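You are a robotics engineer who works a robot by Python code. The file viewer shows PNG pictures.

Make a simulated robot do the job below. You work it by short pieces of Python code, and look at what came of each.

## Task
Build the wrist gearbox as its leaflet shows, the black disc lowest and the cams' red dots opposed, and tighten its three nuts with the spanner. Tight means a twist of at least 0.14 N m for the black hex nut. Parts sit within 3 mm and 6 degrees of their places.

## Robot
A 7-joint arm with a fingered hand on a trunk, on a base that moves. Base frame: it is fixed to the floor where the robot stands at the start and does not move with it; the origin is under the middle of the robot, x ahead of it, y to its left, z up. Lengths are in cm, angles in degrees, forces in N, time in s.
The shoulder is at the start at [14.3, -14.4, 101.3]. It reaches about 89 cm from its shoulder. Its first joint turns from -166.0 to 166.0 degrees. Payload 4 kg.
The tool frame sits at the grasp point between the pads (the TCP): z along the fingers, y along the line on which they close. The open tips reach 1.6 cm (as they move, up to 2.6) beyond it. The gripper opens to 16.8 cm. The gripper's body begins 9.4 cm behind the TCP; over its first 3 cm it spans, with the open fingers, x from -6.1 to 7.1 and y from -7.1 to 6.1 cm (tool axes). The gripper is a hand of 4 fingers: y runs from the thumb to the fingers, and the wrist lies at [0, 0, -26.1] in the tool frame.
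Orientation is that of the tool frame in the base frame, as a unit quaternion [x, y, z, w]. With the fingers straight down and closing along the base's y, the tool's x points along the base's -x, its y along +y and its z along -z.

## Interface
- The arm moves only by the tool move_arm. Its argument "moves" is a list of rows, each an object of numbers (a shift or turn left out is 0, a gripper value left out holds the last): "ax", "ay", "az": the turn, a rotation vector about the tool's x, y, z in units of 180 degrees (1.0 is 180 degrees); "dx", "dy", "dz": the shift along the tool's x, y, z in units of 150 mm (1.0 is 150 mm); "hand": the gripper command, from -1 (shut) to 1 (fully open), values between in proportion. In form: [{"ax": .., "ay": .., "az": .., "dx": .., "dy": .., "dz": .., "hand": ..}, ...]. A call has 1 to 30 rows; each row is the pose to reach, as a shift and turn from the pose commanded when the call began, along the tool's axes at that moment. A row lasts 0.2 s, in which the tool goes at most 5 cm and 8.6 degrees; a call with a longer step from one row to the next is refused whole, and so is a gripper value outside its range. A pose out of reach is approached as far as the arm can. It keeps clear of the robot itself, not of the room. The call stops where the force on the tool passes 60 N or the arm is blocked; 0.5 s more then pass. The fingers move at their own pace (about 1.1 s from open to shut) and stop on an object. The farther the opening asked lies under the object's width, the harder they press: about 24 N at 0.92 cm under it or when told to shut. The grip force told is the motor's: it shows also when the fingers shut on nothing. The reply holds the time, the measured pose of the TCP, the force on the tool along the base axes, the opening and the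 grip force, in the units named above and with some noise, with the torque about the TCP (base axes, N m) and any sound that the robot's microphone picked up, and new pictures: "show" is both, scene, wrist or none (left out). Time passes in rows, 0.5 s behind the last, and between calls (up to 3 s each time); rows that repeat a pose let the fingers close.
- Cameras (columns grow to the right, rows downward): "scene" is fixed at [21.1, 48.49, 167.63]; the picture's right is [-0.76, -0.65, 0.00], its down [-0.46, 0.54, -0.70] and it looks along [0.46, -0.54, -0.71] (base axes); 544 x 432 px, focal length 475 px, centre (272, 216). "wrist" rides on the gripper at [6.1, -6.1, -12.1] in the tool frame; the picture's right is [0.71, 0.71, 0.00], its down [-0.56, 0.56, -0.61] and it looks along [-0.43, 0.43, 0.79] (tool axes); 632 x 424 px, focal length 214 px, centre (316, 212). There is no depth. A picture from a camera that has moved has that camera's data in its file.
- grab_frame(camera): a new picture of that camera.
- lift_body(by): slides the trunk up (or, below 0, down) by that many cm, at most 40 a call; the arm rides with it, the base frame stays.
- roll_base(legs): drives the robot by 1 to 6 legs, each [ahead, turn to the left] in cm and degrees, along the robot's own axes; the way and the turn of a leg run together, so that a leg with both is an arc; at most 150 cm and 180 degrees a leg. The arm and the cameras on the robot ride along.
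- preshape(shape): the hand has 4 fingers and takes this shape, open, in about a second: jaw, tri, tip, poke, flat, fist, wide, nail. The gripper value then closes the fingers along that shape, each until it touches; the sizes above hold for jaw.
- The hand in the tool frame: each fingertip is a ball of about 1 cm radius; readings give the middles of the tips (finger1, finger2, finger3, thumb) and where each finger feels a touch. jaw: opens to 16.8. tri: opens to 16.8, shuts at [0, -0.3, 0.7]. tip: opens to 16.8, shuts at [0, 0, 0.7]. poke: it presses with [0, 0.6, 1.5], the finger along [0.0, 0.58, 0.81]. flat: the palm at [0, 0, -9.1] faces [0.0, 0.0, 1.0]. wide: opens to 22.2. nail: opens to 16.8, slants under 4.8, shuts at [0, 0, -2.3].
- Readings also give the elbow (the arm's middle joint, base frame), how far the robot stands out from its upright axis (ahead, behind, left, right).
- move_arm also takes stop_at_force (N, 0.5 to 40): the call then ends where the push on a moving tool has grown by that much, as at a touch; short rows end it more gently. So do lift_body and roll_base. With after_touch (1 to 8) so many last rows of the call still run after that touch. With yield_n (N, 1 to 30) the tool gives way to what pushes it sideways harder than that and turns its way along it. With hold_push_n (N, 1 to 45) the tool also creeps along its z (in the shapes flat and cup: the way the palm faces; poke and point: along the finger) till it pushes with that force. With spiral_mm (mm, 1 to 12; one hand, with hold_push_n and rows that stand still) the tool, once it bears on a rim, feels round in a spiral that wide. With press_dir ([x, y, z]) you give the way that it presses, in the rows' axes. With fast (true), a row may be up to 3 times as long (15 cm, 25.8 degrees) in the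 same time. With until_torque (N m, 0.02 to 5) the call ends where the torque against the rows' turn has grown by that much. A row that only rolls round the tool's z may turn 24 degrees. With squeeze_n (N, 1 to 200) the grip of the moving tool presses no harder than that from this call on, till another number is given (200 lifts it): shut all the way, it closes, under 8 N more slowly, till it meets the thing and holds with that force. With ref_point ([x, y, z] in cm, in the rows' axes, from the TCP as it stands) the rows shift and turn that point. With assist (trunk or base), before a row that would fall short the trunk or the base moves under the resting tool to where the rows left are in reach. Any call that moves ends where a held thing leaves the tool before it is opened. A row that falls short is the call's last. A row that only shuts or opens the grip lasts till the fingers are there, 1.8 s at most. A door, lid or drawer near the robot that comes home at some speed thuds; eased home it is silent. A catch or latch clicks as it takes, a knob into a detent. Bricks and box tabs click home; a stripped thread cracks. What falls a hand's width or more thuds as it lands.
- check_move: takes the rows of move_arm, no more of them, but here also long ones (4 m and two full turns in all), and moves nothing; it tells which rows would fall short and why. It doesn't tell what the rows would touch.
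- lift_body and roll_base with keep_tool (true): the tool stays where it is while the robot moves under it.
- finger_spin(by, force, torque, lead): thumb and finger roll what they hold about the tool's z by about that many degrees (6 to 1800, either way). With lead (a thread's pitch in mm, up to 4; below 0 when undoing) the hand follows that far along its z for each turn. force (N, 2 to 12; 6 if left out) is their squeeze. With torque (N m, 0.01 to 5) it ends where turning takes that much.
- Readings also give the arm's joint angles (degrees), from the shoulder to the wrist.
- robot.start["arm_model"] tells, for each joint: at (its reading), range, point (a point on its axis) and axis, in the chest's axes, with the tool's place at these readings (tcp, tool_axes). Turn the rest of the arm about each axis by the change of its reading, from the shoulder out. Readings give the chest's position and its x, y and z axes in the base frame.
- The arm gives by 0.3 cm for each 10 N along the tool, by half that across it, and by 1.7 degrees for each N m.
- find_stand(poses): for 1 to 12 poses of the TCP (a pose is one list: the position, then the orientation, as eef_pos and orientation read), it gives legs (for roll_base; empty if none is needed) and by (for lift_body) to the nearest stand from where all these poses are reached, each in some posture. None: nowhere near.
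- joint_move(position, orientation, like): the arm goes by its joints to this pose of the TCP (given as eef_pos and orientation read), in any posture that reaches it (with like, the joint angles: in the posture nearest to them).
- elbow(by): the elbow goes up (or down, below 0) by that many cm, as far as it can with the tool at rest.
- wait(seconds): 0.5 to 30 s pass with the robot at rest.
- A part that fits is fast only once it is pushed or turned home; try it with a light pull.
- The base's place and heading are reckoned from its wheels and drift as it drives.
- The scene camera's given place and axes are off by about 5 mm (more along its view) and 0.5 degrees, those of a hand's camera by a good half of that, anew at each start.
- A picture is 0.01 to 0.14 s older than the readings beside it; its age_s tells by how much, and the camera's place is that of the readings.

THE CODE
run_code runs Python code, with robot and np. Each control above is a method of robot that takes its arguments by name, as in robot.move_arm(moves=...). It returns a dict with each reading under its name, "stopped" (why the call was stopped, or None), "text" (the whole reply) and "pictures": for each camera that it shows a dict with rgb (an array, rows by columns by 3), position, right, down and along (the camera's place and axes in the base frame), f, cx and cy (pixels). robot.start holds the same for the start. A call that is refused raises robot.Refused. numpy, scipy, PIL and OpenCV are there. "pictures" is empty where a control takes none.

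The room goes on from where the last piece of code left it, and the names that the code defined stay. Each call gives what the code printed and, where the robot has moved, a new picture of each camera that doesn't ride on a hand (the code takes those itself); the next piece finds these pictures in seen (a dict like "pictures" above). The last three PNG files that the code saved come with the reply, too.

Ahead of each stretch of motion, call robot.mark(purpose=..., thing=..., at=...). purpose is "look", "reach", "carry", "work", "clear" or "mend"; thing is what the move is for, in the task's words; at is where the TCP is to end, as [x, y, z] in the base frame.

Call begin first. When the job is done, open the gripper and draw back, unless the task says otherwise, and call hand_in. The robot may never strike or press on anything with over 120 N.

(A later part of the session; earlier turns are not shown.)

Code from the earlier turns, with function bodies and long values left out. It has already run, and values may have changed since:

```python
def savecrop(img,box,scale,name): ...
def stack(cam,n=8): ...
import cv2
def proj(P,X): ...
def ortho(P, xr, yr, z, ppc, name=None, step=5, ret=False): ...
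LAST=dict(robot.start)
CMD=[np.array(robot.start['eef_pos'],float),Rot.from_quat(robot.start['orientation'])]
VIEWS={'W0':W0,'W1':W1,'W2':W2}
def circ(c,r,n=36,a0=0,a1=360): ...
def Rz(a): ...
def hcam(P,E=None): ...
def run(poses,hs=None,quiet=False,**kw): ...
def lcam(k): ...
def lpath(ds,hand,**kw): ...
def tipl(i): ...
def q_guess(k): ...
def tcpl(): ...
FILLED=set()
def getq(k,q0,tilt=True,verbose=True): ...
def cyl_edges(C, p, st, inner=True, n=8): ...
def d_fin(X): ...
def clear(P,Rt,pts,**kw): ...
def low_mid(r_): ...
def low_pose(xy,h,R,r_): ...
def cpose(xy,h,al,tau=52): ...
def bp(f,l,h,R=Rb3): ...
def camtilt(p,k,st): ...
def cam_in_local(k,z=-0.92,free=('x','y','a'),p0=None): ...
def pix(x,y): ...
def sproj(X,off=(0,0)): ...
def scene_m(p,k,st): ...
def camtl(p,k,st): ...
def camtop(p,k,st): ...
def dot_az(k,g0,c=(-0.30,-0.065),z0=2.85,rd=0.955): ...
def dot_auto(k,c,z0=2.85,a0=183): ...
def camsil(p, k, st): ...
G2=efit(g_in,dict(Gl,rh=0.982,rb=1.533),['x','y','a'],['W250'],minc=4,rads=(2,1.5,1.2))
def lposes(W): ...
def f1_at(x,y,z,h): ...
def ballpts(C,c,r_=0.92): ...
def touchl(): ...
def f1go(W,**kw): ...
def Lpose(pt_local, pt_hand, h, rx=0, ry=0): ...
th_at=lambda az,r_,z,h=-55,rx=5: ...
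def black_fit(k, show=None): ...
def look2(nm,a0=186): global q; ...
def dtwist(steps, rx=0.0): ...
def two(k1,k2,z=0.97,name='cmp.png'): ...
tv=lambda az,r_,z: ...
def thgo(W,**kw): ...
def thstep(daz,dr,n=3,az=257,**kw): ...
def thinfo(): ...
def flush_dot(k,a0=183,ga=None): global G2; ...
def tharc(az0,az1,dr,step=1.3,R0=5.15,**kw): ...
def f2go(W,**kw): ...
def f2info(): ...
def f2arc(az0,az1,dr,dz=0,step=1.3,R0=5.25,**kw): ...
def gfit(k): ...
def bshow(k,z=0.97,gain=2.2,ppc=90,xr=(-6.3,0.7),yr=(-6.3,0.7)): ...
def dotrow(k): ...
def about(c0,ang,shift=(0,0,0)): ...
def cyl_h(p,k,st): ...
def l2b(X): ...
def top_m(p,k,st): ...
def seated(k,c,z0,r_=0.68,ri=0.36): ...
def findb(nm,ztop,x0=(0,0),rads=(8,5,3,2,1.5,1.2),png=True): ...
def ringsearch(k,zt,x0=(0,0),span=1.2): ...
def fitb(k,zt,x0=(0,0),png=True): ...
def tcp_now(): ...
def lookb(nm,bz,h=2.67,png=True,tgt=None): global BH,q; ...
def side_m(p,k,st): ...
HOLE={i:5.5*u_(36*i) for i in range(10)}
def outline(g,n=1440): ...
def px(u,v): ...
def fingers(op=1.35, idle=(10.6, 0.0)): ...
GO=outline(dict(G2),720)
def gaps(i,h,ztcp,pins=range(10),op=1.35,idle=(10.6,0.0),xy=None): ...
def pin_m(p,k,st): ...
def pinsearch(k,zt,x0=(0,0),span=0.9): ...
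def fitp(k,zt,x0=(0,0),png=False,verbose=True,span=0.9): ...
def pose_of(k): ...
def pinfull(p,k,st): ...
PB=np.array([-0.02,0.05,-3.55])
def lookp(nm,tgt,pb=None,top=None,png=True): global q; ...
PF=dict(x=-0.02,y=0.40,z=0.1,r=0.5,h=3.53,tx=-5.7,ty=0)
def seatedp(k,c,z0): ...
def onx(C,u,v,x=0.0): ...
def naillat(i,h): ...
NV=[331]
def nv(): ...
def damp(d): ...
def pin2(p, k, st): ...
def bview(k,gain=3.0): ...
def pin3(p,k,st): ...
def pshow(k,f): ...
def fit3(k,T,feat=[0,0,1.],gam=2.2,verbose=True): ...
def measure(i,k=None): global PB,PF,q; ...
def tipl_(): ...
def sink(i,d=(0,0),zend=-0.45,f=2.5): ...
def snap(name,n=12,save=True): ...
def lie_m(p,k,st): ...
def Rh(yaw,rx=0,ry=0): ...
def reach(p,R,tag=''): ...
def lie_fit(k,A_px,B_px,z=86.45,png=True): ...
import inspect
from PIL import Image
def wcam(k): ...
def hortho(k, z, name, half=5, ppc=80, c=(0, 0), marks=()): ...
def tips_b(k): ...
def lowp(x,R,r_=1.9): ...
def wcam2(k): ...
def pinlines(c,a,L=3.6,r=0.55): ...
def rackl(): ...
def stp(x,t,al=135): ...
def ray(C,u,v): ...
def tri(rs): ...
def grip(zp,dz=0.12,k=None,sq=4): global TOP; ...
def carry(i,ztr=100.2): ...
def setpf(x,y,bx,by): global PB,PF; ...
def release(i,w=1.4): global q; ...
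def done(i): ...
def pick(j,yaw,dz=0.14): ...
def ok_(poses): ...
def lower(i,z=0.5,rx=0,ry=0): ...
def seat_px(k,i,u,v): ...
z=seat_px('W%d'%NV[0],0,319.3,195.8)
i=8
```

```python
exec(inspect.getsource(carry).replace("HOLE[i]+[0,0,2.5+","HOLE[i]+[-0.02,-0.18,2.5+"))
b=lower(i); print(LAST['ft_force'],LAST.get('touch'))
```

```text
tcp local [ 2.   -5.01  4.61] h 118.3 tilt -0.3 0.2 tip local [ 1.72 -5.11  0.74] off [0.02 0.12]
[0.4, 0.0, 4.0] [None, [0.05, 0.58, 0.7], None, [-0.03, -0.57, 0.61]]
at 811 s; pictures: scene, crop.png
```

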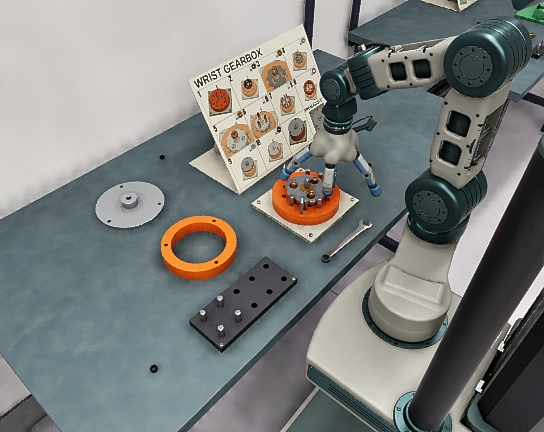

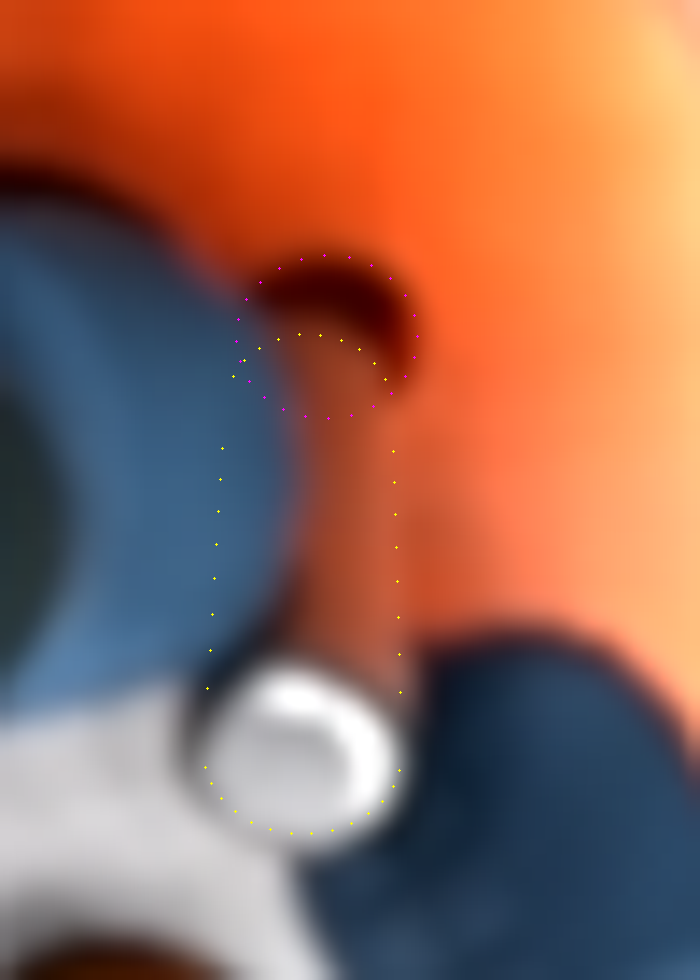

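```python
k='W%d'%NV[0]; rd=VIEWS[k]['rd']; print(rd['ft_force'],rd['ft_torque'],rd['eef_pos'],rd['fingertips'],LAST['ft_torque'],CMD[0])
Ss=stack('scene',8) if False else robot.grab_frame(camera='scene'); Ss=Ss['pictures']['scene'] if 'pictures' in Ss else Ss
savecrop(Ss['rgb'],(265,130,395,235),7,'sc.png')
Image.fromarray(np.clip(VIEWS[k]['rgb'],0,255).astype(np.uint8)).resize((1264,848),Image.LANCZOS).save('wrist.png')
print(gaps(8,118.3,4.61,pins=FILLED)); print(tipl())
```

```text
[0.4, 0.0, 4.0] [-0.01, 0.0, -0.03] [65.34, -24.66, 94.36] [[10.68, -0.03, -0.13], [-0.04, 1.27, 0.74], [-10.65, 0.03, -0.06], [-0.07, -1.41, 0.68]] [-0.01, 0.0, -0.03] [ 65.32 -24.52  94.31]
{'stud': (0.84, 'pinch'), 'shaft': (3.42, 'idle'), 'bush': (1.38, 'idle'), 'pin': (1.04, 'pinch'), 'disc': (0.85, 'nail'), 'leaf': (12.16, '')}
Traceback (most recent call last):
  File "code494", line 5, in <module>
    print(gaps(8,118.3,4.61,pins=FILLED)); print(tipl())
                                                 ~~~~^^
TypeError: tipl() missing 1 required positional argument: 'i'
at 811 s; pictures: sc.png, wrist.png
```

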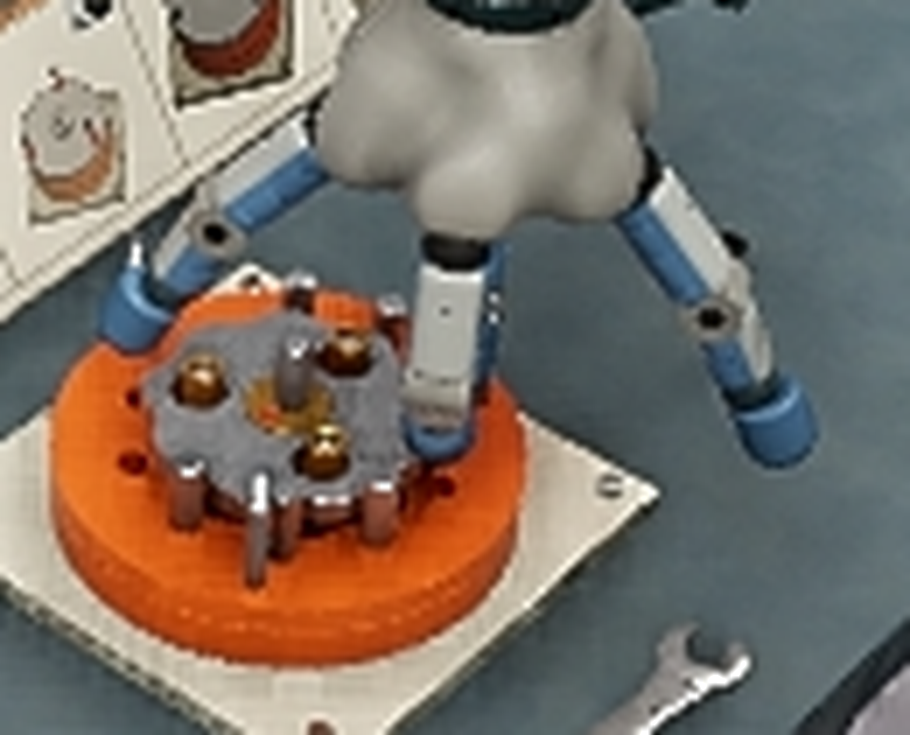

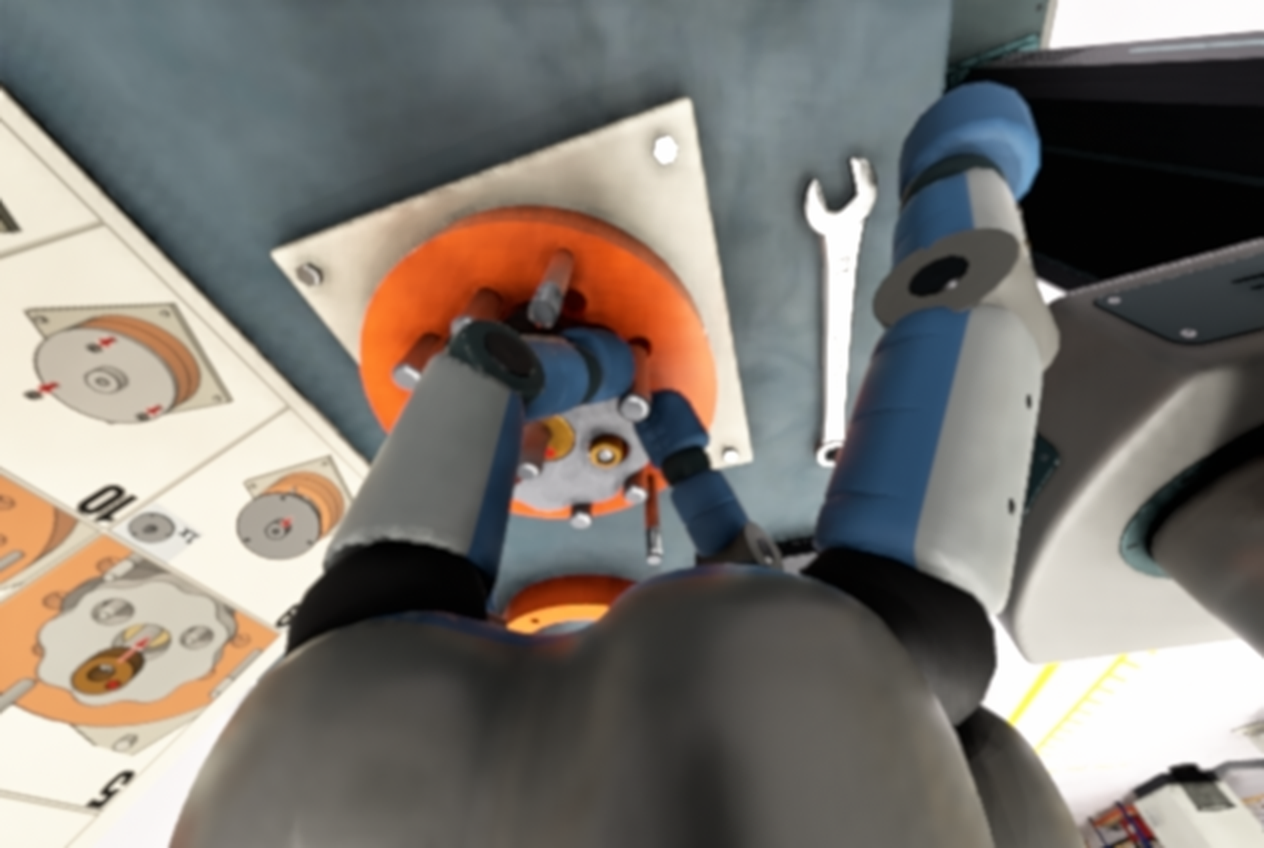

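```python
r=lpath([(0.0,-0.03,0.22),(0.01,-0.12,0.25),(0.01,-0.14,0.15),(0.01,-0.14,0.0),(0.01,-0.14,-0.1)],-1,quiet=True)
b=lookp(nv(),HOLE[i]); print(LAST['ft_force'],LAST.get('touch'))
```

```text
tcp local [ 2.04 -5.16  4.29] h 118.3 tilt -0.3 0.2 tip local [ 1.77 -5.26  0.43] off [ 0.07 -0.03]
[0.7, 0.0, -1.4] [None, [0.04, 0.55, 0.66], None, [0.0, -0.62, 0.71]]
at 813 s; pictures: scene, crop.png
```

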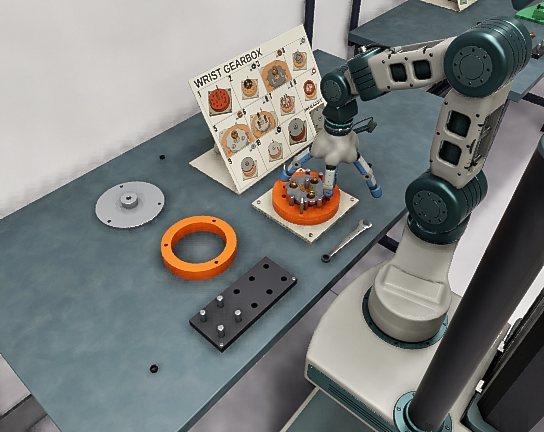

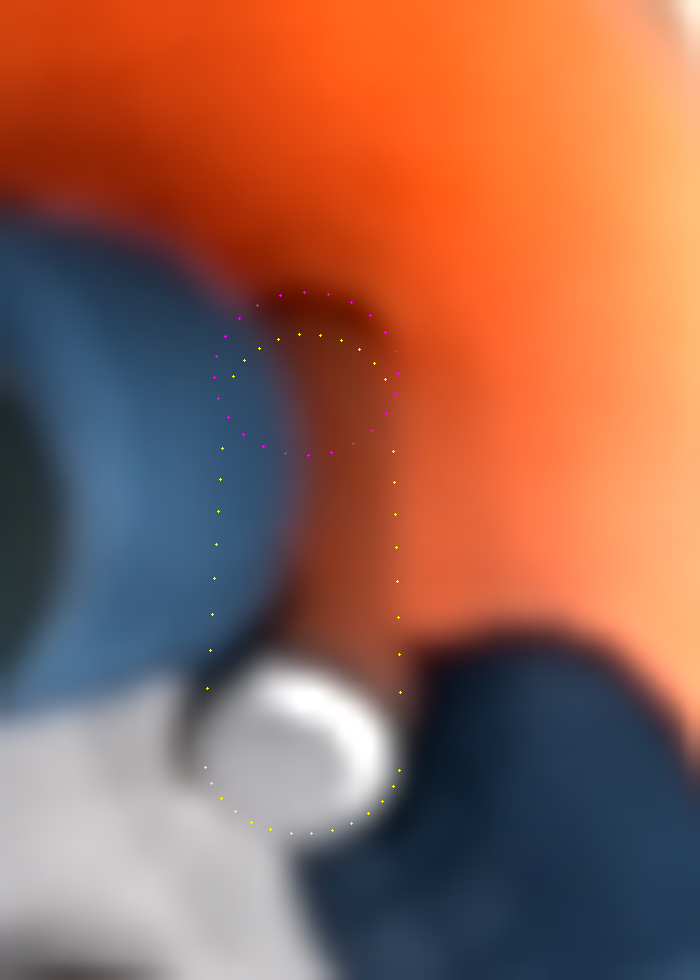

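```python
b=sink(i,(-0.06,0.02),zend=-0.4)
```

```text
stop: None F [-0.1, 0.4, 0.2]
tcp local [ 1.92 -5.05  3.66] h 118.3 tilt -0.3 0.2 tip local [ 1.65 -5.16 -0.2 ] off [-0.05  0.07]
[None, array([ 1.48, -5.3 ,  2.9 ]), None, array([ 2.47, -4.83,  3.02])]
at 814 s; pictures: scene, crop.png
```

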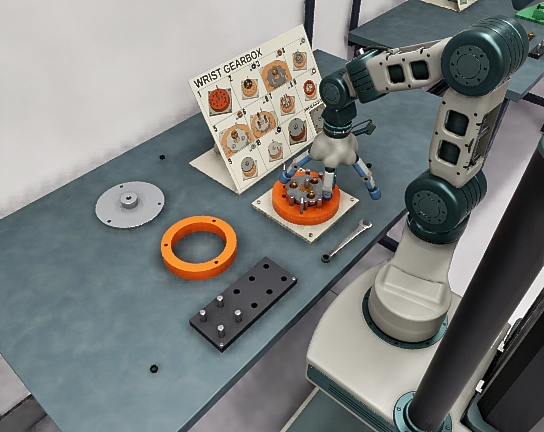

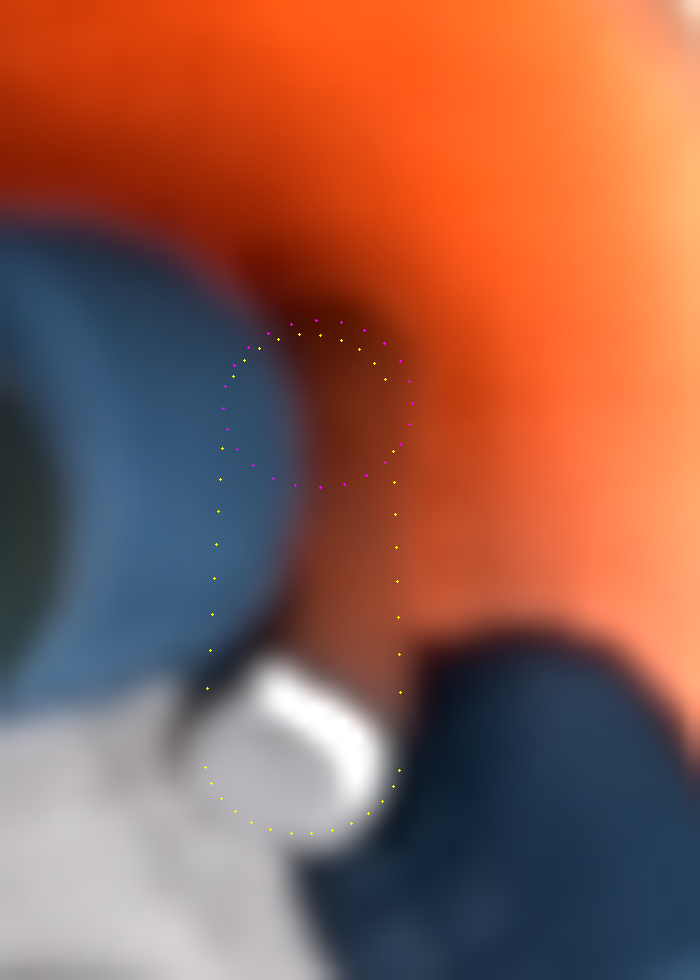

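```python
z=release(i); assert 2.25<z<3.0
done(8)
k=pick(7,-45,0.14)
i=9; carry(i); measure(i)
```

```text
w 1.34 [None, None, None, [0.54, -4.47, -1.61]] []
x=0.652(0.008) y=0.850(0.008) r=0.496(0.006) | n [34] rms 0.25
top on the axis at z 4.07, side miss 0.05
Traceback (most recent call last):
  File "code497", line 1, in <module>
    z=release(i); assert 2.25<z<3.0
                         ^^^^^^^^^^
AssertionError
at 815 s; pictures: scene, crop.png
```

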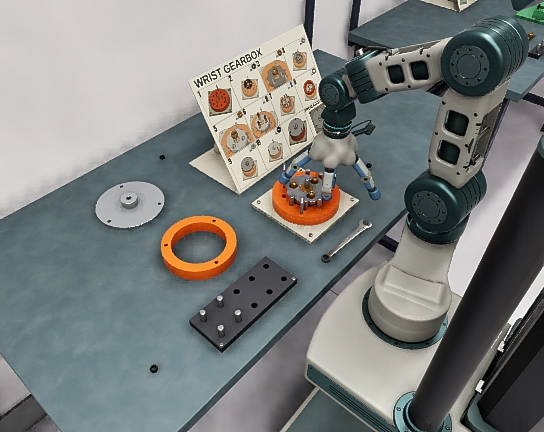

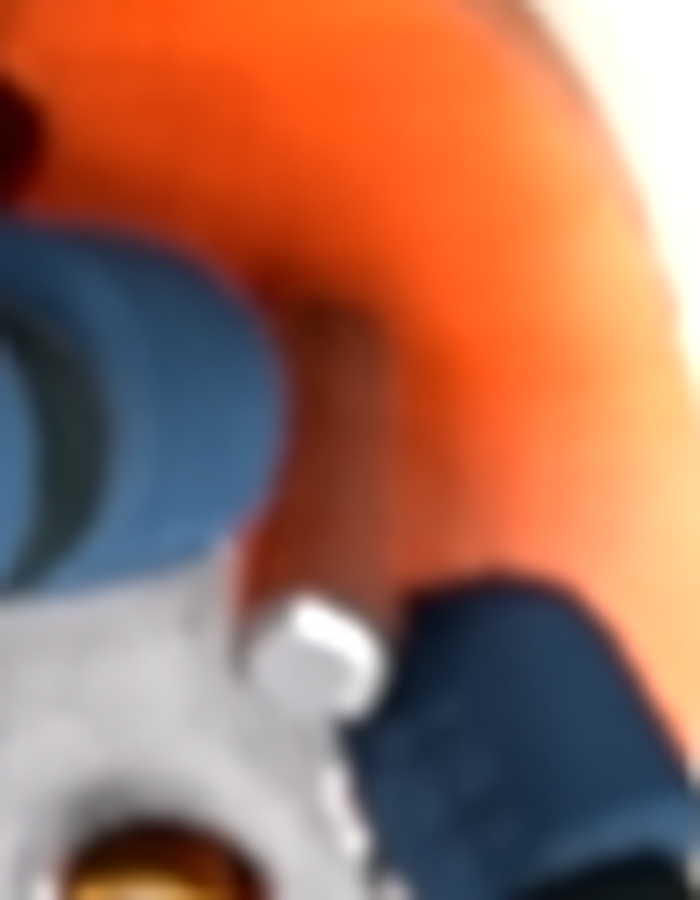

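```python
ks=['W%d'%(NV[0]-n) for n in (4,3,2,1,0)]
ims=[]
for x in ks:
    q=getq(x,q_guess(x),verbose=False); C=lcam(x); im=np.asarray(Image.fromarray(np.clip(255*(VIEWS[x]['rgb'][150:220,300:340]/255.)**0.7*[1,1.2,1.6],0,255).astype(np.uint8)).resize((320,560),Image.BICUBIC)).copy()
    for u,v in proj(C,circ((HOLE[8][0],HOLE[8][1],0),0.565,24)[0]): cv2.circle(im,(int(round((u-300+0.5)*8)),int(round((v-150+0.5)*8))),1,(0,255,0),-1)
    ims.append(im); print(x,tcpl().round(2))
Image.fromarray(np.hstack(ims)).save('crop.png')
Ss=np.mean([ (lambda r:(r['pictures']['scene'] if 'pictures' in r else r)['rgb'])(robot.grab_frame(camera='scene')) for _ in range(8)],0)
savecrop(Ss,(295,165,345,215),14,'sc.png')
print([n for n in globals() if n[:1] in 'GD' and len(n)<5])
```

```text
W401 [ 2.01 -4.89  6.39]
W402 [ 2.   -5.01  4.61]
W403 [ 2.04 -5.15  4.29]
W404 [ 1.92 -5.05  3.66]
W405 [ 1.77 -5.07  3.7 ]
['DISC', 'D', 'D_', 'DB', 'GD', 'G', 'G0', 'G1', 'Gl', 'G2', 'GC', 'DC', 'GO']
at 815 s; pictures: crop.png, sc.png
```

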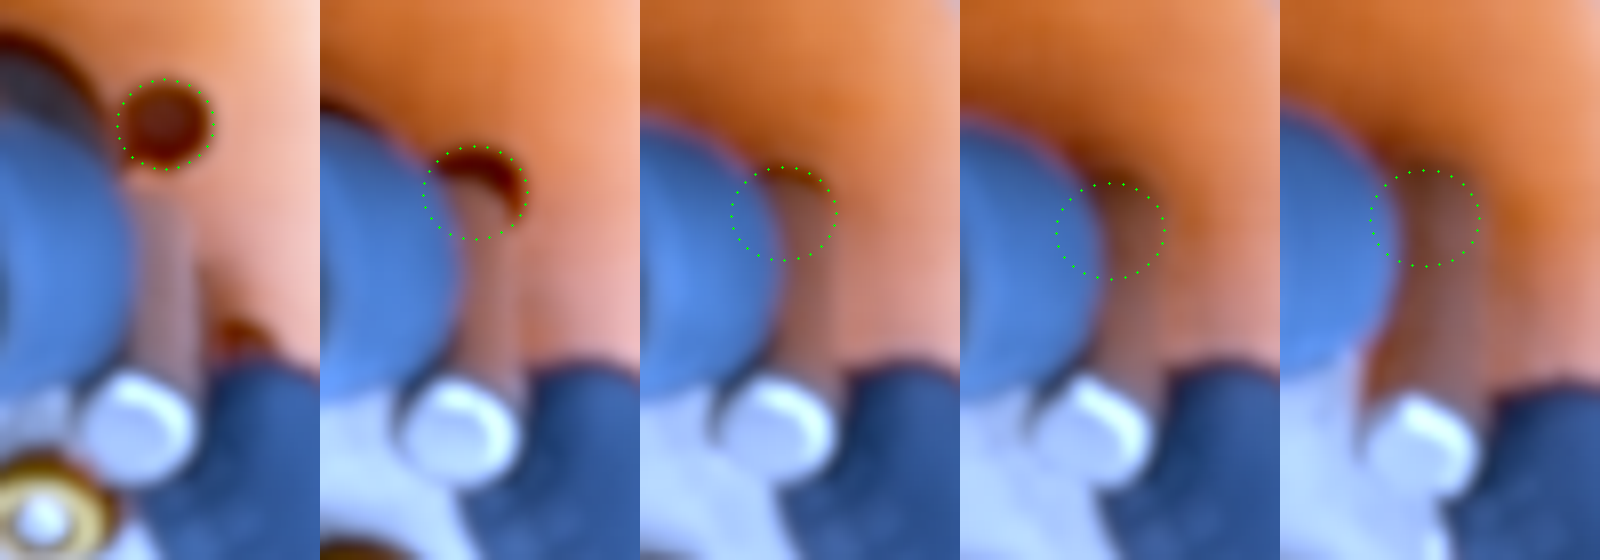

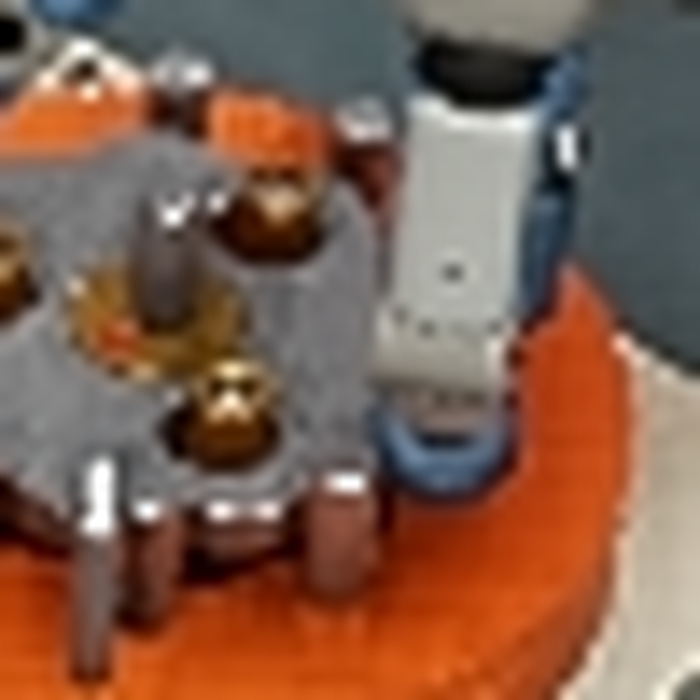

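```python
robot.mark(purpose='mend',thing='pin',at=list(map(float,CMD[0])))
r=run([(CMD[0].copy(),CMD[1])]*2,[-1,-1],squeeze_n=4,quiet=True); print(LAST['finger_force'],LAST.get('touch'),LAST['ft_force'])
k=nv(); snap(k,16,save=False); q=getq(k,q_guess(k),verbose=False); print(tcpl())
TOP['z']=3.66-tcpl()[2]; t_=fitp(k,TOP['z'],(0.1,0.25),span=0.4); TOP.update(x=t_['x'],y=t_['y'],x0=-0.2,y0=0.2)
fa=fit3(k,TOP,[0,0,1.]); fb=fit3(k,TOP,[1.,0,0])
def bigview(k,i,name='crop.png'):
    C=lcam(k); im=np.asarray(Image.fromarray(np.clip(255*(VIEWS[k]['rgb'][150:220,296:346]/255.)**0.7*[1,1.2,1.6],0,255).astype(np.uint8)).resize((700,980),Image.BICUBIC)).copy()
    for L,col in ((proj(C,circ((HOLE[i][0],HOLE[i][1],0),0.565,24)[0]),(0,255,0)),(proj(hcam(VIEWS[k]),cyl_edges(hcam(VIEWS[k]),PF,None,inner=False)[0]),(255,255,0))):
        for u,v in L: cv2.circle(im,(int(round((u-296+0.5)*14)),int(round((v-150+0.5)*14))),1,col,-1)
    Image.fromarray(im).save(name)
setpf(t_['x'],t_['y'],(fa['bx']+fb['bx'])/2,(fa['by']+fb['by'])/2); print(PF['tx'],PF['ty'],(tipl_()-HOLE[i]).round(2)); bigview(k,i)
```

```text
3.8 [None, [0.01, 0.49, 0.62], None, [-0.09, -0.74, 0.58]] [0.3, 0.9, 0.0]
[ 1.88 -5.1   3.71]
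x=0.282(0.008) y=0.085(0.007) r=0.479(0.005) | n [33] rms 0.24
x=0.275(0.035) y=0.095(0.032) bx=-0.292(0.121) by=0.325(0.091) | n [10] rms 0.20
x=0.279(0.032) y=0.083(0.029) bx=-0.445(0.013) by=0.035(0.017) | n [22] rms 0.20
1.518744074646236 10.474867292446048 [ 0.18 -0.27 -0.02]
at 817 s; pictures: scene, crop.png
```

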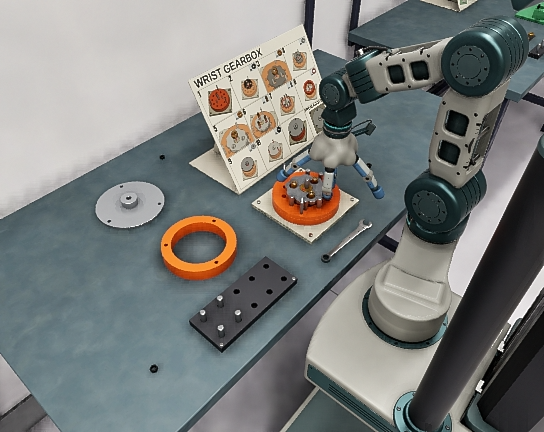

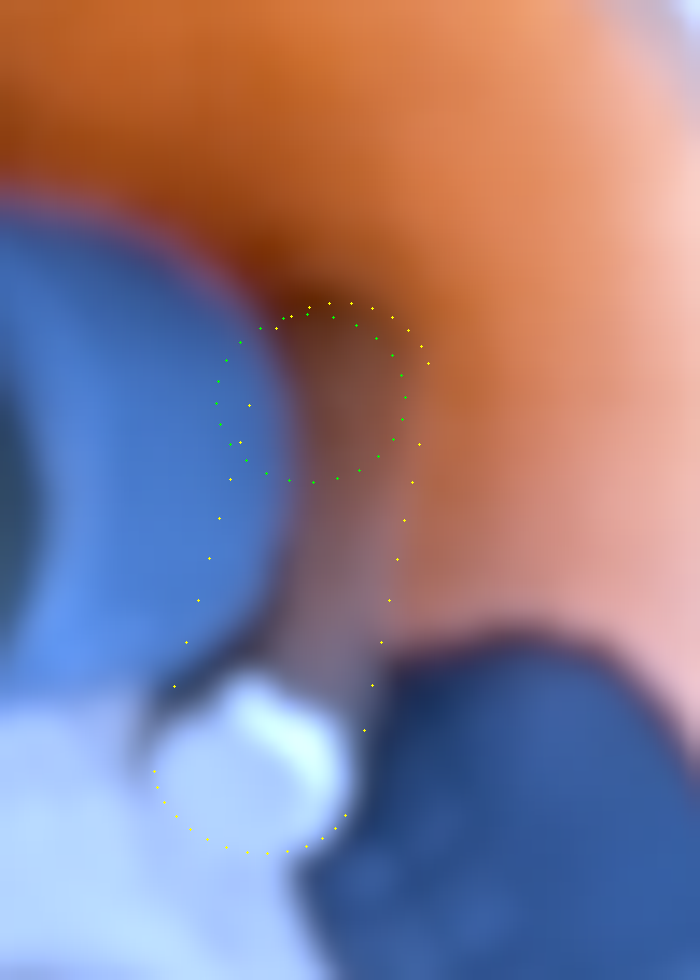

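```python
for n in ['DISC','GD','G0','G1','G2','Gl','DB','GC','DC']:
    v=globals()[n]
    print(n, {a:(round(float(b),3) if np.isscalar(b) else '..') for a,b in v.items() if a!='_data'} if isinstance(v,dict) else (np.asarray(v).shape if not callable(v) else 'fn'))
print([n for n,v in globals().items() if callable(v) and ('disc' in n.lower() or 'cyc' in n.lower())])
def lortho(k,c,z,half,ppc,name,curves=(),gam=0.7):
    global q
    q=getq(k,q_guess(k),verbose=False); C=lcam(k); C=dict(C,rgb=255*(VIEWS[k]['rgb']/255.)**gam)
    a=ortho(C,(c[0]-half,c[0]+half),(c[1]-half,c[1]+half),z,ppc,None,step=1)
    for L,col in curves:
        for x in L: cv2.circle(a,(int(round((c[1]+half-x[1])*ppc)),int(round((c[0]+half-x[0])*ppc))),1,col,-1)
    Image.fromarray(a).save(name); return a
GB=(np.c_[GO[:,:2]-[G2['x'],G2['y']],np.zeros(len(GO))]@Rz(180).T)[:,:2]+[0.25,0]
a=lortho('W401',(2.8,-4.6),0.9,2.5,160,'o1.png',[(circ(HOLE[8],0.53,48)[0],(0,255,0)),(circ(HOLE[9],0.53,48)[0],(0,255,0)),(GB,(255,0,255))])
q=getq(k,q_guess(k),verbose=False)
```

```text
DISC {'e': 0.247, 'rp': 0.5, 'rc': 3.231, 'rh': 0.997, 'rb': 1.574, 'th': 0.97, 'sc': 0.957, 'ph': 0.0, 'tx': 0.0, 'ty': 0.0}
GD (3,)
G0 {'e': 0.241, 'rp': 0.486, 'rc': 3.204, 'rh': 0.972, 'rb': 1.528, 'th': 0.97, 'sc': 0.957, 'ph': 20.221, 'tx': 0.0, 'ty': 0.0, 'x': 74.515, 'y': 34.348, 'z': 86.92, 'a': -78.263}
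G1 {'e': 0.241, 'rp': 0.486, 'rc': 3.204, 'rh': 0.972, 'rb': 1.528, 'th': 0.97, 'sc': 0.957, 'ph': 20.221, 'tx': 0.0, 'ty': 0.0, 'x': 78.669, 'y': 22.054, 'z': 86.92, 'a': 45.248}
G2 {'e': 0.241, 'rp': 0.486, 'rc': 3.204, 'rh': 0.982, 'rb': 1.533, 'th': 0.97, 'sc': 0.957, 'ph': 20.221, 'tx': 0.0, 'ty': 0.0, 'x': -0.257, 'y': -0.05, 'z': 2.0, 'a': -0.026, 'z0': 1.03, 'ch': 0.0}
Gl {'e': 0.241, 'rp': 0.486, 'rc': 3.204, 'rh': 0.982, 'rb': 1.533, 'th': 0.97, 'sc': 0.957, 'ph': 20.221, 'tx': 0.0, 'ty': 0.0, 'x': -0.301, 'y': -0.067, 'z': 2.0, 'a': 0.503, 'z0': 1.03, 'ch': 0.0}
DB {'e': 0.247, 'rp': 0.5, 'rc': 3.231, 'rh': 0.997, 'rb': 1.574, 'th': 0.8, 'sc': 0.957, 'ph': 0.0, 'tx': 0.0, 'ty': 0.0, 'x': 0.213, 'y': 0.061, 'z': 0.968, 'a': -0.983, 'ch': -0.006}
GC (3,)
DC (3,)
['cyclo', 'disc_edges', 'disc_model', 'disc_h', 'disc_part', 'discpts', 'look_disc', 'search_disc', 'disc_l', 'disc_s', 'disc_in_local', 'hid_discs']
at 817 s; pictures: o1.png
```

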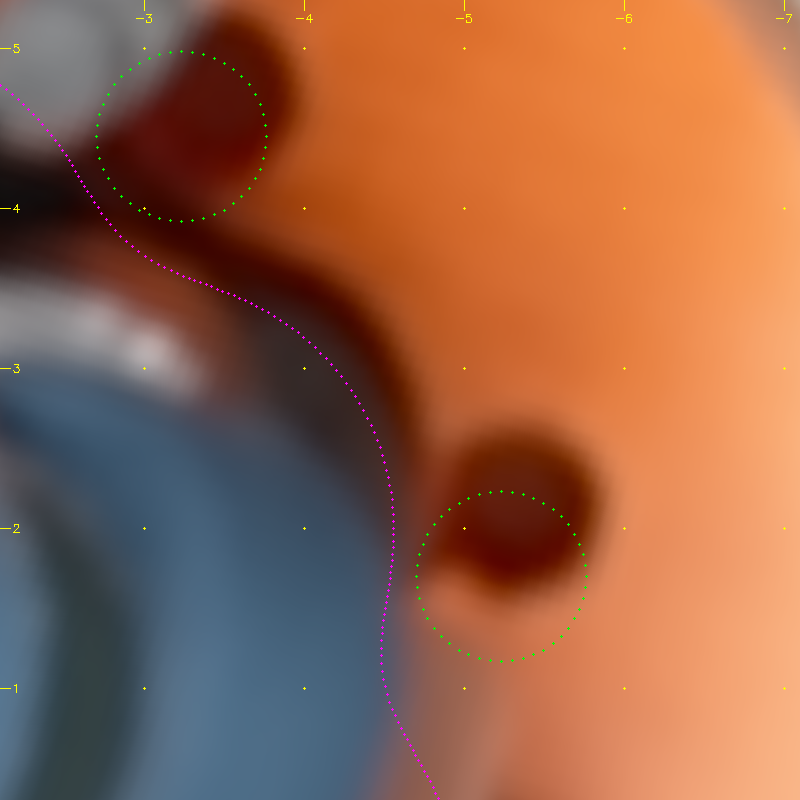

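```python
for x in ['W391','W392','W393','W394','W397','W398','W399']+ks+[k]:
    rd=VIEWS[x]['rd']; q=getq(x,q_guess(x),verbose=False); t=tcpl(); print(x,'cmd',np.round(VIEWS[x]['cmd'][0],2),'eef',rd['eef_pos'],'local',t.round(2),'-> base',l2b(t).round(2),'F',rd['ft_force'])
for j in range(10):
    print(j,'grey gap %.2f'%(np.linalg.norm(GO[:,:2]-HOLE[j][:2],axis=1).min()-0.5),'black gap %.2f'%(np.linalg.norm(GB-HOLE[j][:2],axis=1).min()-0.5))
a=lortho('W401',(1.8,-3.6),2.0,3.5,120,'o1.png',[(circ(HOLE[8],0.53,48)[0],(0,255,0)),(circ(HOLE[7],0.53,48)[0],(0,255,0)),(GO,(255,0,255))])
a=lortho('W405',(0.5,-3.6),2.0,3.5,120,'o2.png',[(circ(HOLE[8],0.53,48)[0],(0,255,0)),(circ(HOLE[7],0.53,48)[0],(0,255,0)),(GO,(255,0,255))])
q=getq(k,q_guess(k),verbose=False)
```

```text
W391 cmd [58.68  8.47 90.05] eef [58.62, 8.29, 90.05] local [-30.59 -12.17   0.07] -> base [58.85  7.98 89.89] F [0.3, 0.6, -0.6]
W392 cmd [58.72  8.42 90.05] eef [58.62, 8.3, 90.05] local [-30.54 -12.51   0.08] -> base [58.52  7.94 89.9 ] F [-0.1, 0.4, -1.3]
W393 cmd [58.72  8.42 90.05] eef [58.77, 8.24, 90.05] local [-30.45 -12.18   0.02] -> base [58.84  7.85 89.84] F [0.0, 1.2, -0.1]
W394 cmd [ 70.35 -28.19  96.25] eef [70.37, -28.19, 96.13] local [ 5.44 -0.04  6.36] -> base [ 70.54 -28.19  96.18] F [-0.6, -0.5, 0.8]
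W397 cmd [ 70.15 -28.23  93.3 ] eef [70.2, -28.27, 93.4] local [ 5.51 -0.23  3.5 ] -> base [ 70.35 -28.26  93.32] F [-0.6, 0.5, -0.1]
Traceback (most recent call last):
  File "code501", line 2, in <module>
    rd=VIEWS[x]['rd']; q=getq(x,q_guess(x),verbose=False); t=tcpl(); print(x,'cmd',np.round(VIEWS[x]['cmd'][0],2),'eef',rd['eef_pos'],'local',t.round(2),'-> base',l2b(t).round(2),'F',rd['ft_force'])
                         ~~~~^^^^^^^^^^^^^^^^^^^^^^^^^^^^
  File "code216", line 25, in getq
    p=efit(house,dict(q0),['x','y','z','a'],[k],rads=(6,4,3,2),verbose=False)
  File "code15", line 61, in efit
    sol=least_squares(res,[p[n] for n in free],diff_step=None,method='lm' if len(free)>0 else 'trf')
ValueError: Method 'lm' doesn't work when the number of residuals is less than the number of variables.
at 817 s; pictures: none, as the robot has not moved
```

```python
for x in ['W395','W396']+ks+[k]:
    rd=VIEWS[x]['rd']; q=getq(x,q_guess(x),verbose=False); t=tcpl(); print(x,'cmd',np.round(VIEWS[x]['cmd'][0],2),'eef',rd['eef_pos'],'local',t.round(2),'-> base',l2b(t).round(2),'F',rd['ft_force'])
for j in range(10):
    print(j,'grey gap %.2f'%(np.linalg.norm(GO[:,:2]-HOLE[j][:2],axis=1).min()-0.5),'black gap %.2f'%(np.linalg.norm(GB-HOLE[j][:2],axis=1).min()-0.5))
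a=lortho('W401',(1.8,-3.6),2.0,3.5,120,'o1.png',[(circ(HOLE[8],0.53,48)[0],(0,255,0)),(circ(HOLE[7],0.53,48)[0],(0,255,0)),(GO,(255,0,255))])
a=lortho('W405',(0.5,-3.6),2.0,3.5,120,'o2.png',[(circ(HOLE[8],0.53,48)[0],(0,255,0)),(circ(HOLE[7],0.53,48)[0],(0,255,0)),(GO,(255,0,255))])
q=getq(k,q_guess(k),verbose=False)
```

```text
W395 cmd [ 70.22 -28.21  94.17] eef [70.31, -28.28, 94.12] local [ 5.5  -0.16  4.31] -> base [ 70.42 -28.25  94.13] F [0.5, 0.1, -0.6]
W396 cmd [ 70.15 -28.23  93.3 ] eef [70.22, -28.28, 93.38] local [ 5.53 -0.22  3.49] -> base [ 70.36 -28.28  93.31] F [0.2, 0.0, -0.2]
W401 cmd [ 65.48 -24.56  96.34] eef [65.55, -24.65, 96.3] local [ 2.01 -4.89  6.39] -> base [ 65.74 -24.7   96.21] F [-1.3, 0.4, -0.6]
W402 cmd [ 65.32 -24.52  94.31] eef [65.34, -24.66, 94.36] local [ 2.   -5.01  4.61] -> base [ 65.61 -24.69  94.43] F [0.4, 0.0, 4.0]
W403 cmd [ 65.18 -24.53  94.21] eef [65.2, -24.71, 94.26] local [ 2.04 -5.15  4.29] -> base [ 65.47 -24.73  94.11] F [0.7, 0.0, -1.4]
W404 cmd [ 65.2  -24.47  93.49] eef [65.35, -24.61, 93.42] local [ 1.92 -5.05  3.66] -> base [ 65.57 -24.61  93.48] F [-0.1, 0.4, 0.2]
W405 cmd [ 65.2  -24.47  93.49] eef [65.26, -24.27, 93.68] local [ 1.77 -5.07  3.7 ] -> base [ 65.56 -24.46  93.52] F [-1.2, 3.1, 2.0]
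W406 cmd [ 65.2  -24.47  93.49] eef [65.27, -24.51, 93.56] local [ 1.88 -5.1   3.71] -> base [ 65.53 -24.57  93.53] F [0.3, 0.9, 0.0]
0 grey gap 0.23 black gap 0.18
1 grey gap 0.25 black gap 0.17
2 grey gap 0.25 black gap 0.17
3 grey gap 0.24 black gap 0.20
4 grey gap 0.22 black gap 0.21
5 grey gap 0.17 black gap 0.22
6 grey gap 0.12 black gap 0.22
7 grey gap 0.13 black gap 0.21
8 grey gap 0.16 black gap 0.19
9 grey gap 0.20 black gap 0.18
at 817 s; pictures: o1.png, o2.png
```

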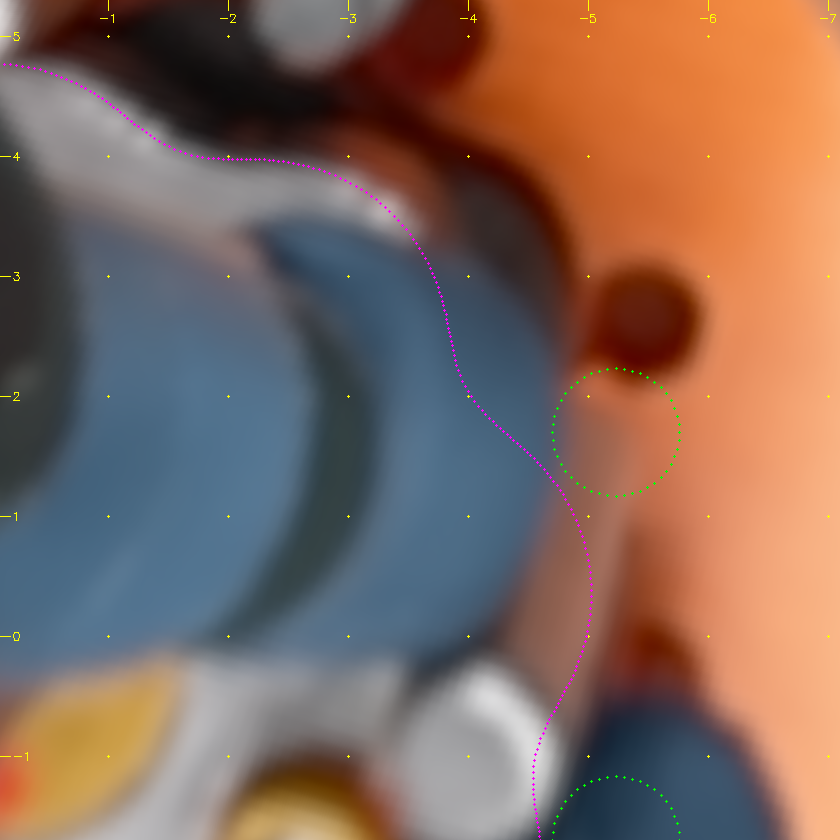

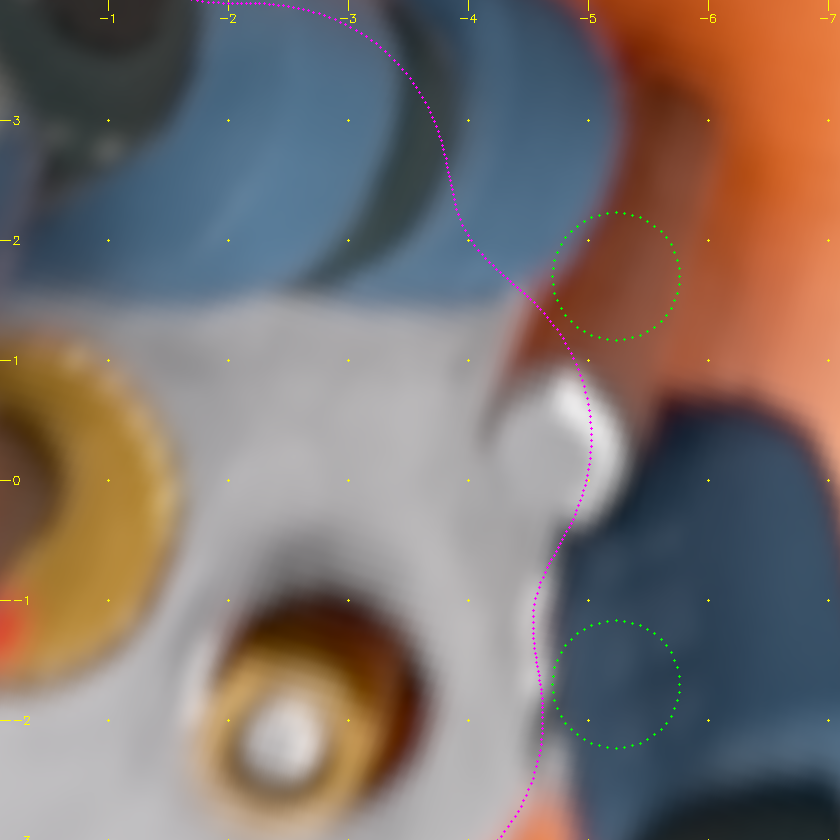

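```python
TOP['z']=-0.05; setpf(0.29,0.1,-0.19,0.2); PB[2]=-3.71
t=tipl_(); h0=-q['a']; print(t-HOLE[i],h0)
o=HOLE[i]/5.5; e=HOLE[i]+0.02*o-t; e[2]=0
P_=[Lpose(t+[0,0,z_]+e*f,PB,h0+dh,ry=ry) for z_,f,dh,ry in [(0.15,0,1,-0.5),(0.28,0,4,-2.5),(0.33,0,7,-4.5),(0.33,0.2,10,-6.5),(0.33,0.5,12,-8),(0.33,0.75,12,-8.5)]]
r=run(P_,[-1]*len(P_),quiet=True); assert not r['stopped']
b=lookp(nv(),HOLE[i],png=False); bigview('W%d'%NV[0],i); print(LAST['ft_force'],LAST.get('touch'))
```

```text
[ 0.08 -0.13 -0.  ] 118.02050964546471
tcp local [ 2.17 -5.42  3.96] h 130.2 tilt -0.1 8.2 tip local [ 1.79 -5.29  0.26] off [ 0.09 -0.06]
[-0.4, 0.0, -1.2] [None, [0.0, 0.55, 0.84], None, [-0.11, -0.69, 0.59]]
at 818 s; pictures: scene, crop.png
```

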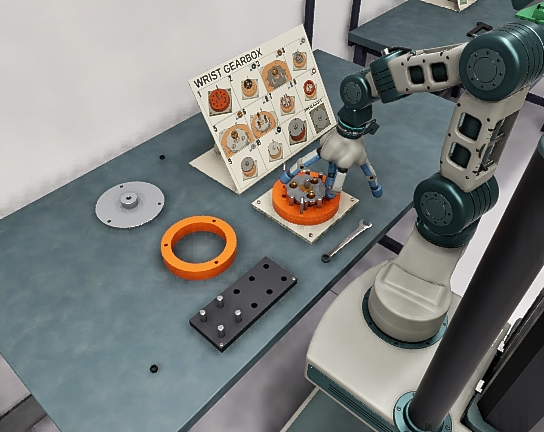

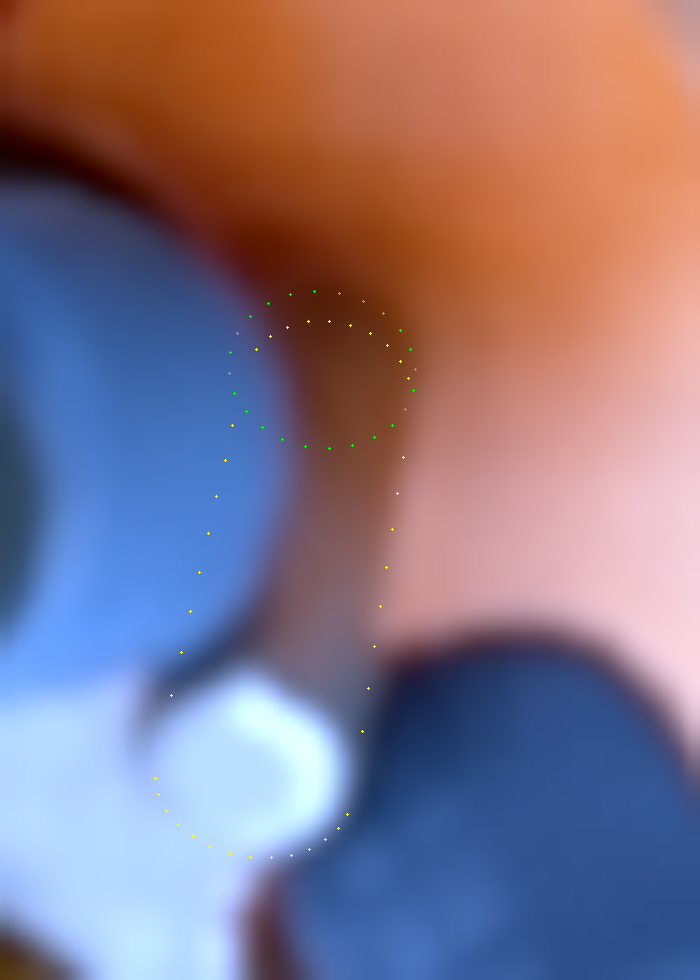

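```python
r=lpath([(-0.07,0.01,0),(-0.11,0.02,0)],-1,quiet=True)
b=lookp(nv(),HOLE[i],png=False); bigview('W%d'%NV[0],i); print(LAST['ft_force'],LAST.get('touch'))
```

```text
tcp local [ 2.1  -5.33  3.94] h 130.1 tilt -0.1 8.2 tip local [ 1.72 -5.21  0.24] off [0.02 0.02]
[-0.2, -0.1, -0.3] [None, [0.07, 0.5, 0.71], None, [-0.06, -0.68, 0.64]]
at 819 s; pictures: scene, crop.png
```

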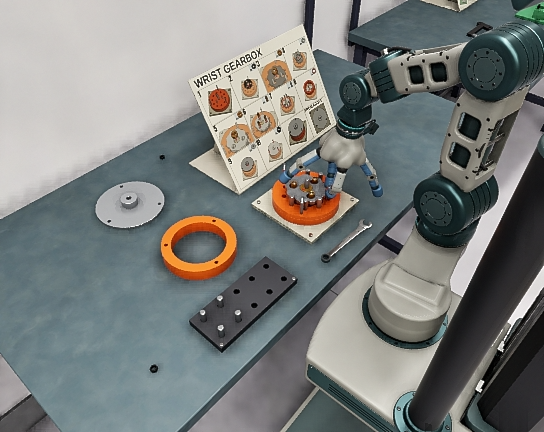

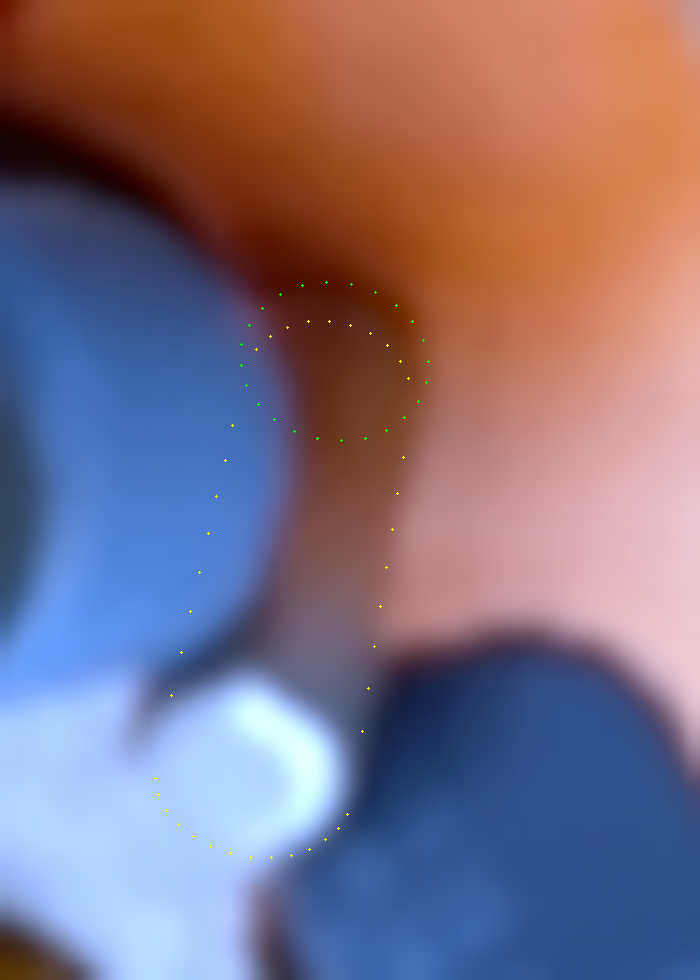

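```python
ks=['W%d'%(NV[0]-n) for n in (2,1,0)]
ims=[]
for x in ks:
    a=VIEWS[x]['rgb'][155:215,302:338].astype(float); s=a.sum(2,keepdims=True); g=np.log(a[...,1]+4); ch=(a[...,2]+3)/(a[...,0]+3)
    f=lambda z,lo,hi: np.asarray(Image.fromarray(np.clip((z-lo)/(hi-lo)*255,0,255).astype(np.uint8)).resize((288,480),Image.BICUBIC))
    ims.append(np.vstack([f(g,2.3,5),f(ch,0,0.6)]))
    t_=fitp(x,-0.05,(0.28,0.1),span=0.3)
Image.fromarray(np.hstack(ims)).save('crop.png')
for x in ks:
    print(x,[np.round(VIEWS[x]['rgb'][r_,322:331,0],0).astype(int).tolist() for r_ in (178,186)], np.round(VIEWS[x]['rgb'][166:176,319,2],0).astype(int).tolist())
```

```text
x=0.282(0.008) y=0.086(0.007) r=0.479(0.005) | n [33] rms 0.24
x=0.289(0.010) y=0.033(0.008) r=0.486(0.007) | n [30] rms 0.27
x=0.326(0.011) y=0.016(0.008) r=0.507(0.008) | n [28] rms 0.26
W406 [[96, 103, 114, 129, 144, 154, 159, 163, 169], [108, 119, 131, 140, 145, 149, 152, 156, 161]] [7, 7, 8, 7, 4, 2, 3, 6, 9, 11]
W407 [[84, 88, 98, 116, 136, 148, 155, 159, 165], [105, 120, 148, 174, 184, 184, 184, 186, 189]] [3, 2, 2, 2, 1, 1, 2, 3, 4, 6]
W408 [[79, 82, 87, 98, 116, 136, 147, 152, 156], [98, 107, 126, 148, 161, 165, 167, 170, 174]] [3, 2, 1, 0, 0, 1, 3, 3, 3, 4]
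at 819 s; pictures: crop.png
```

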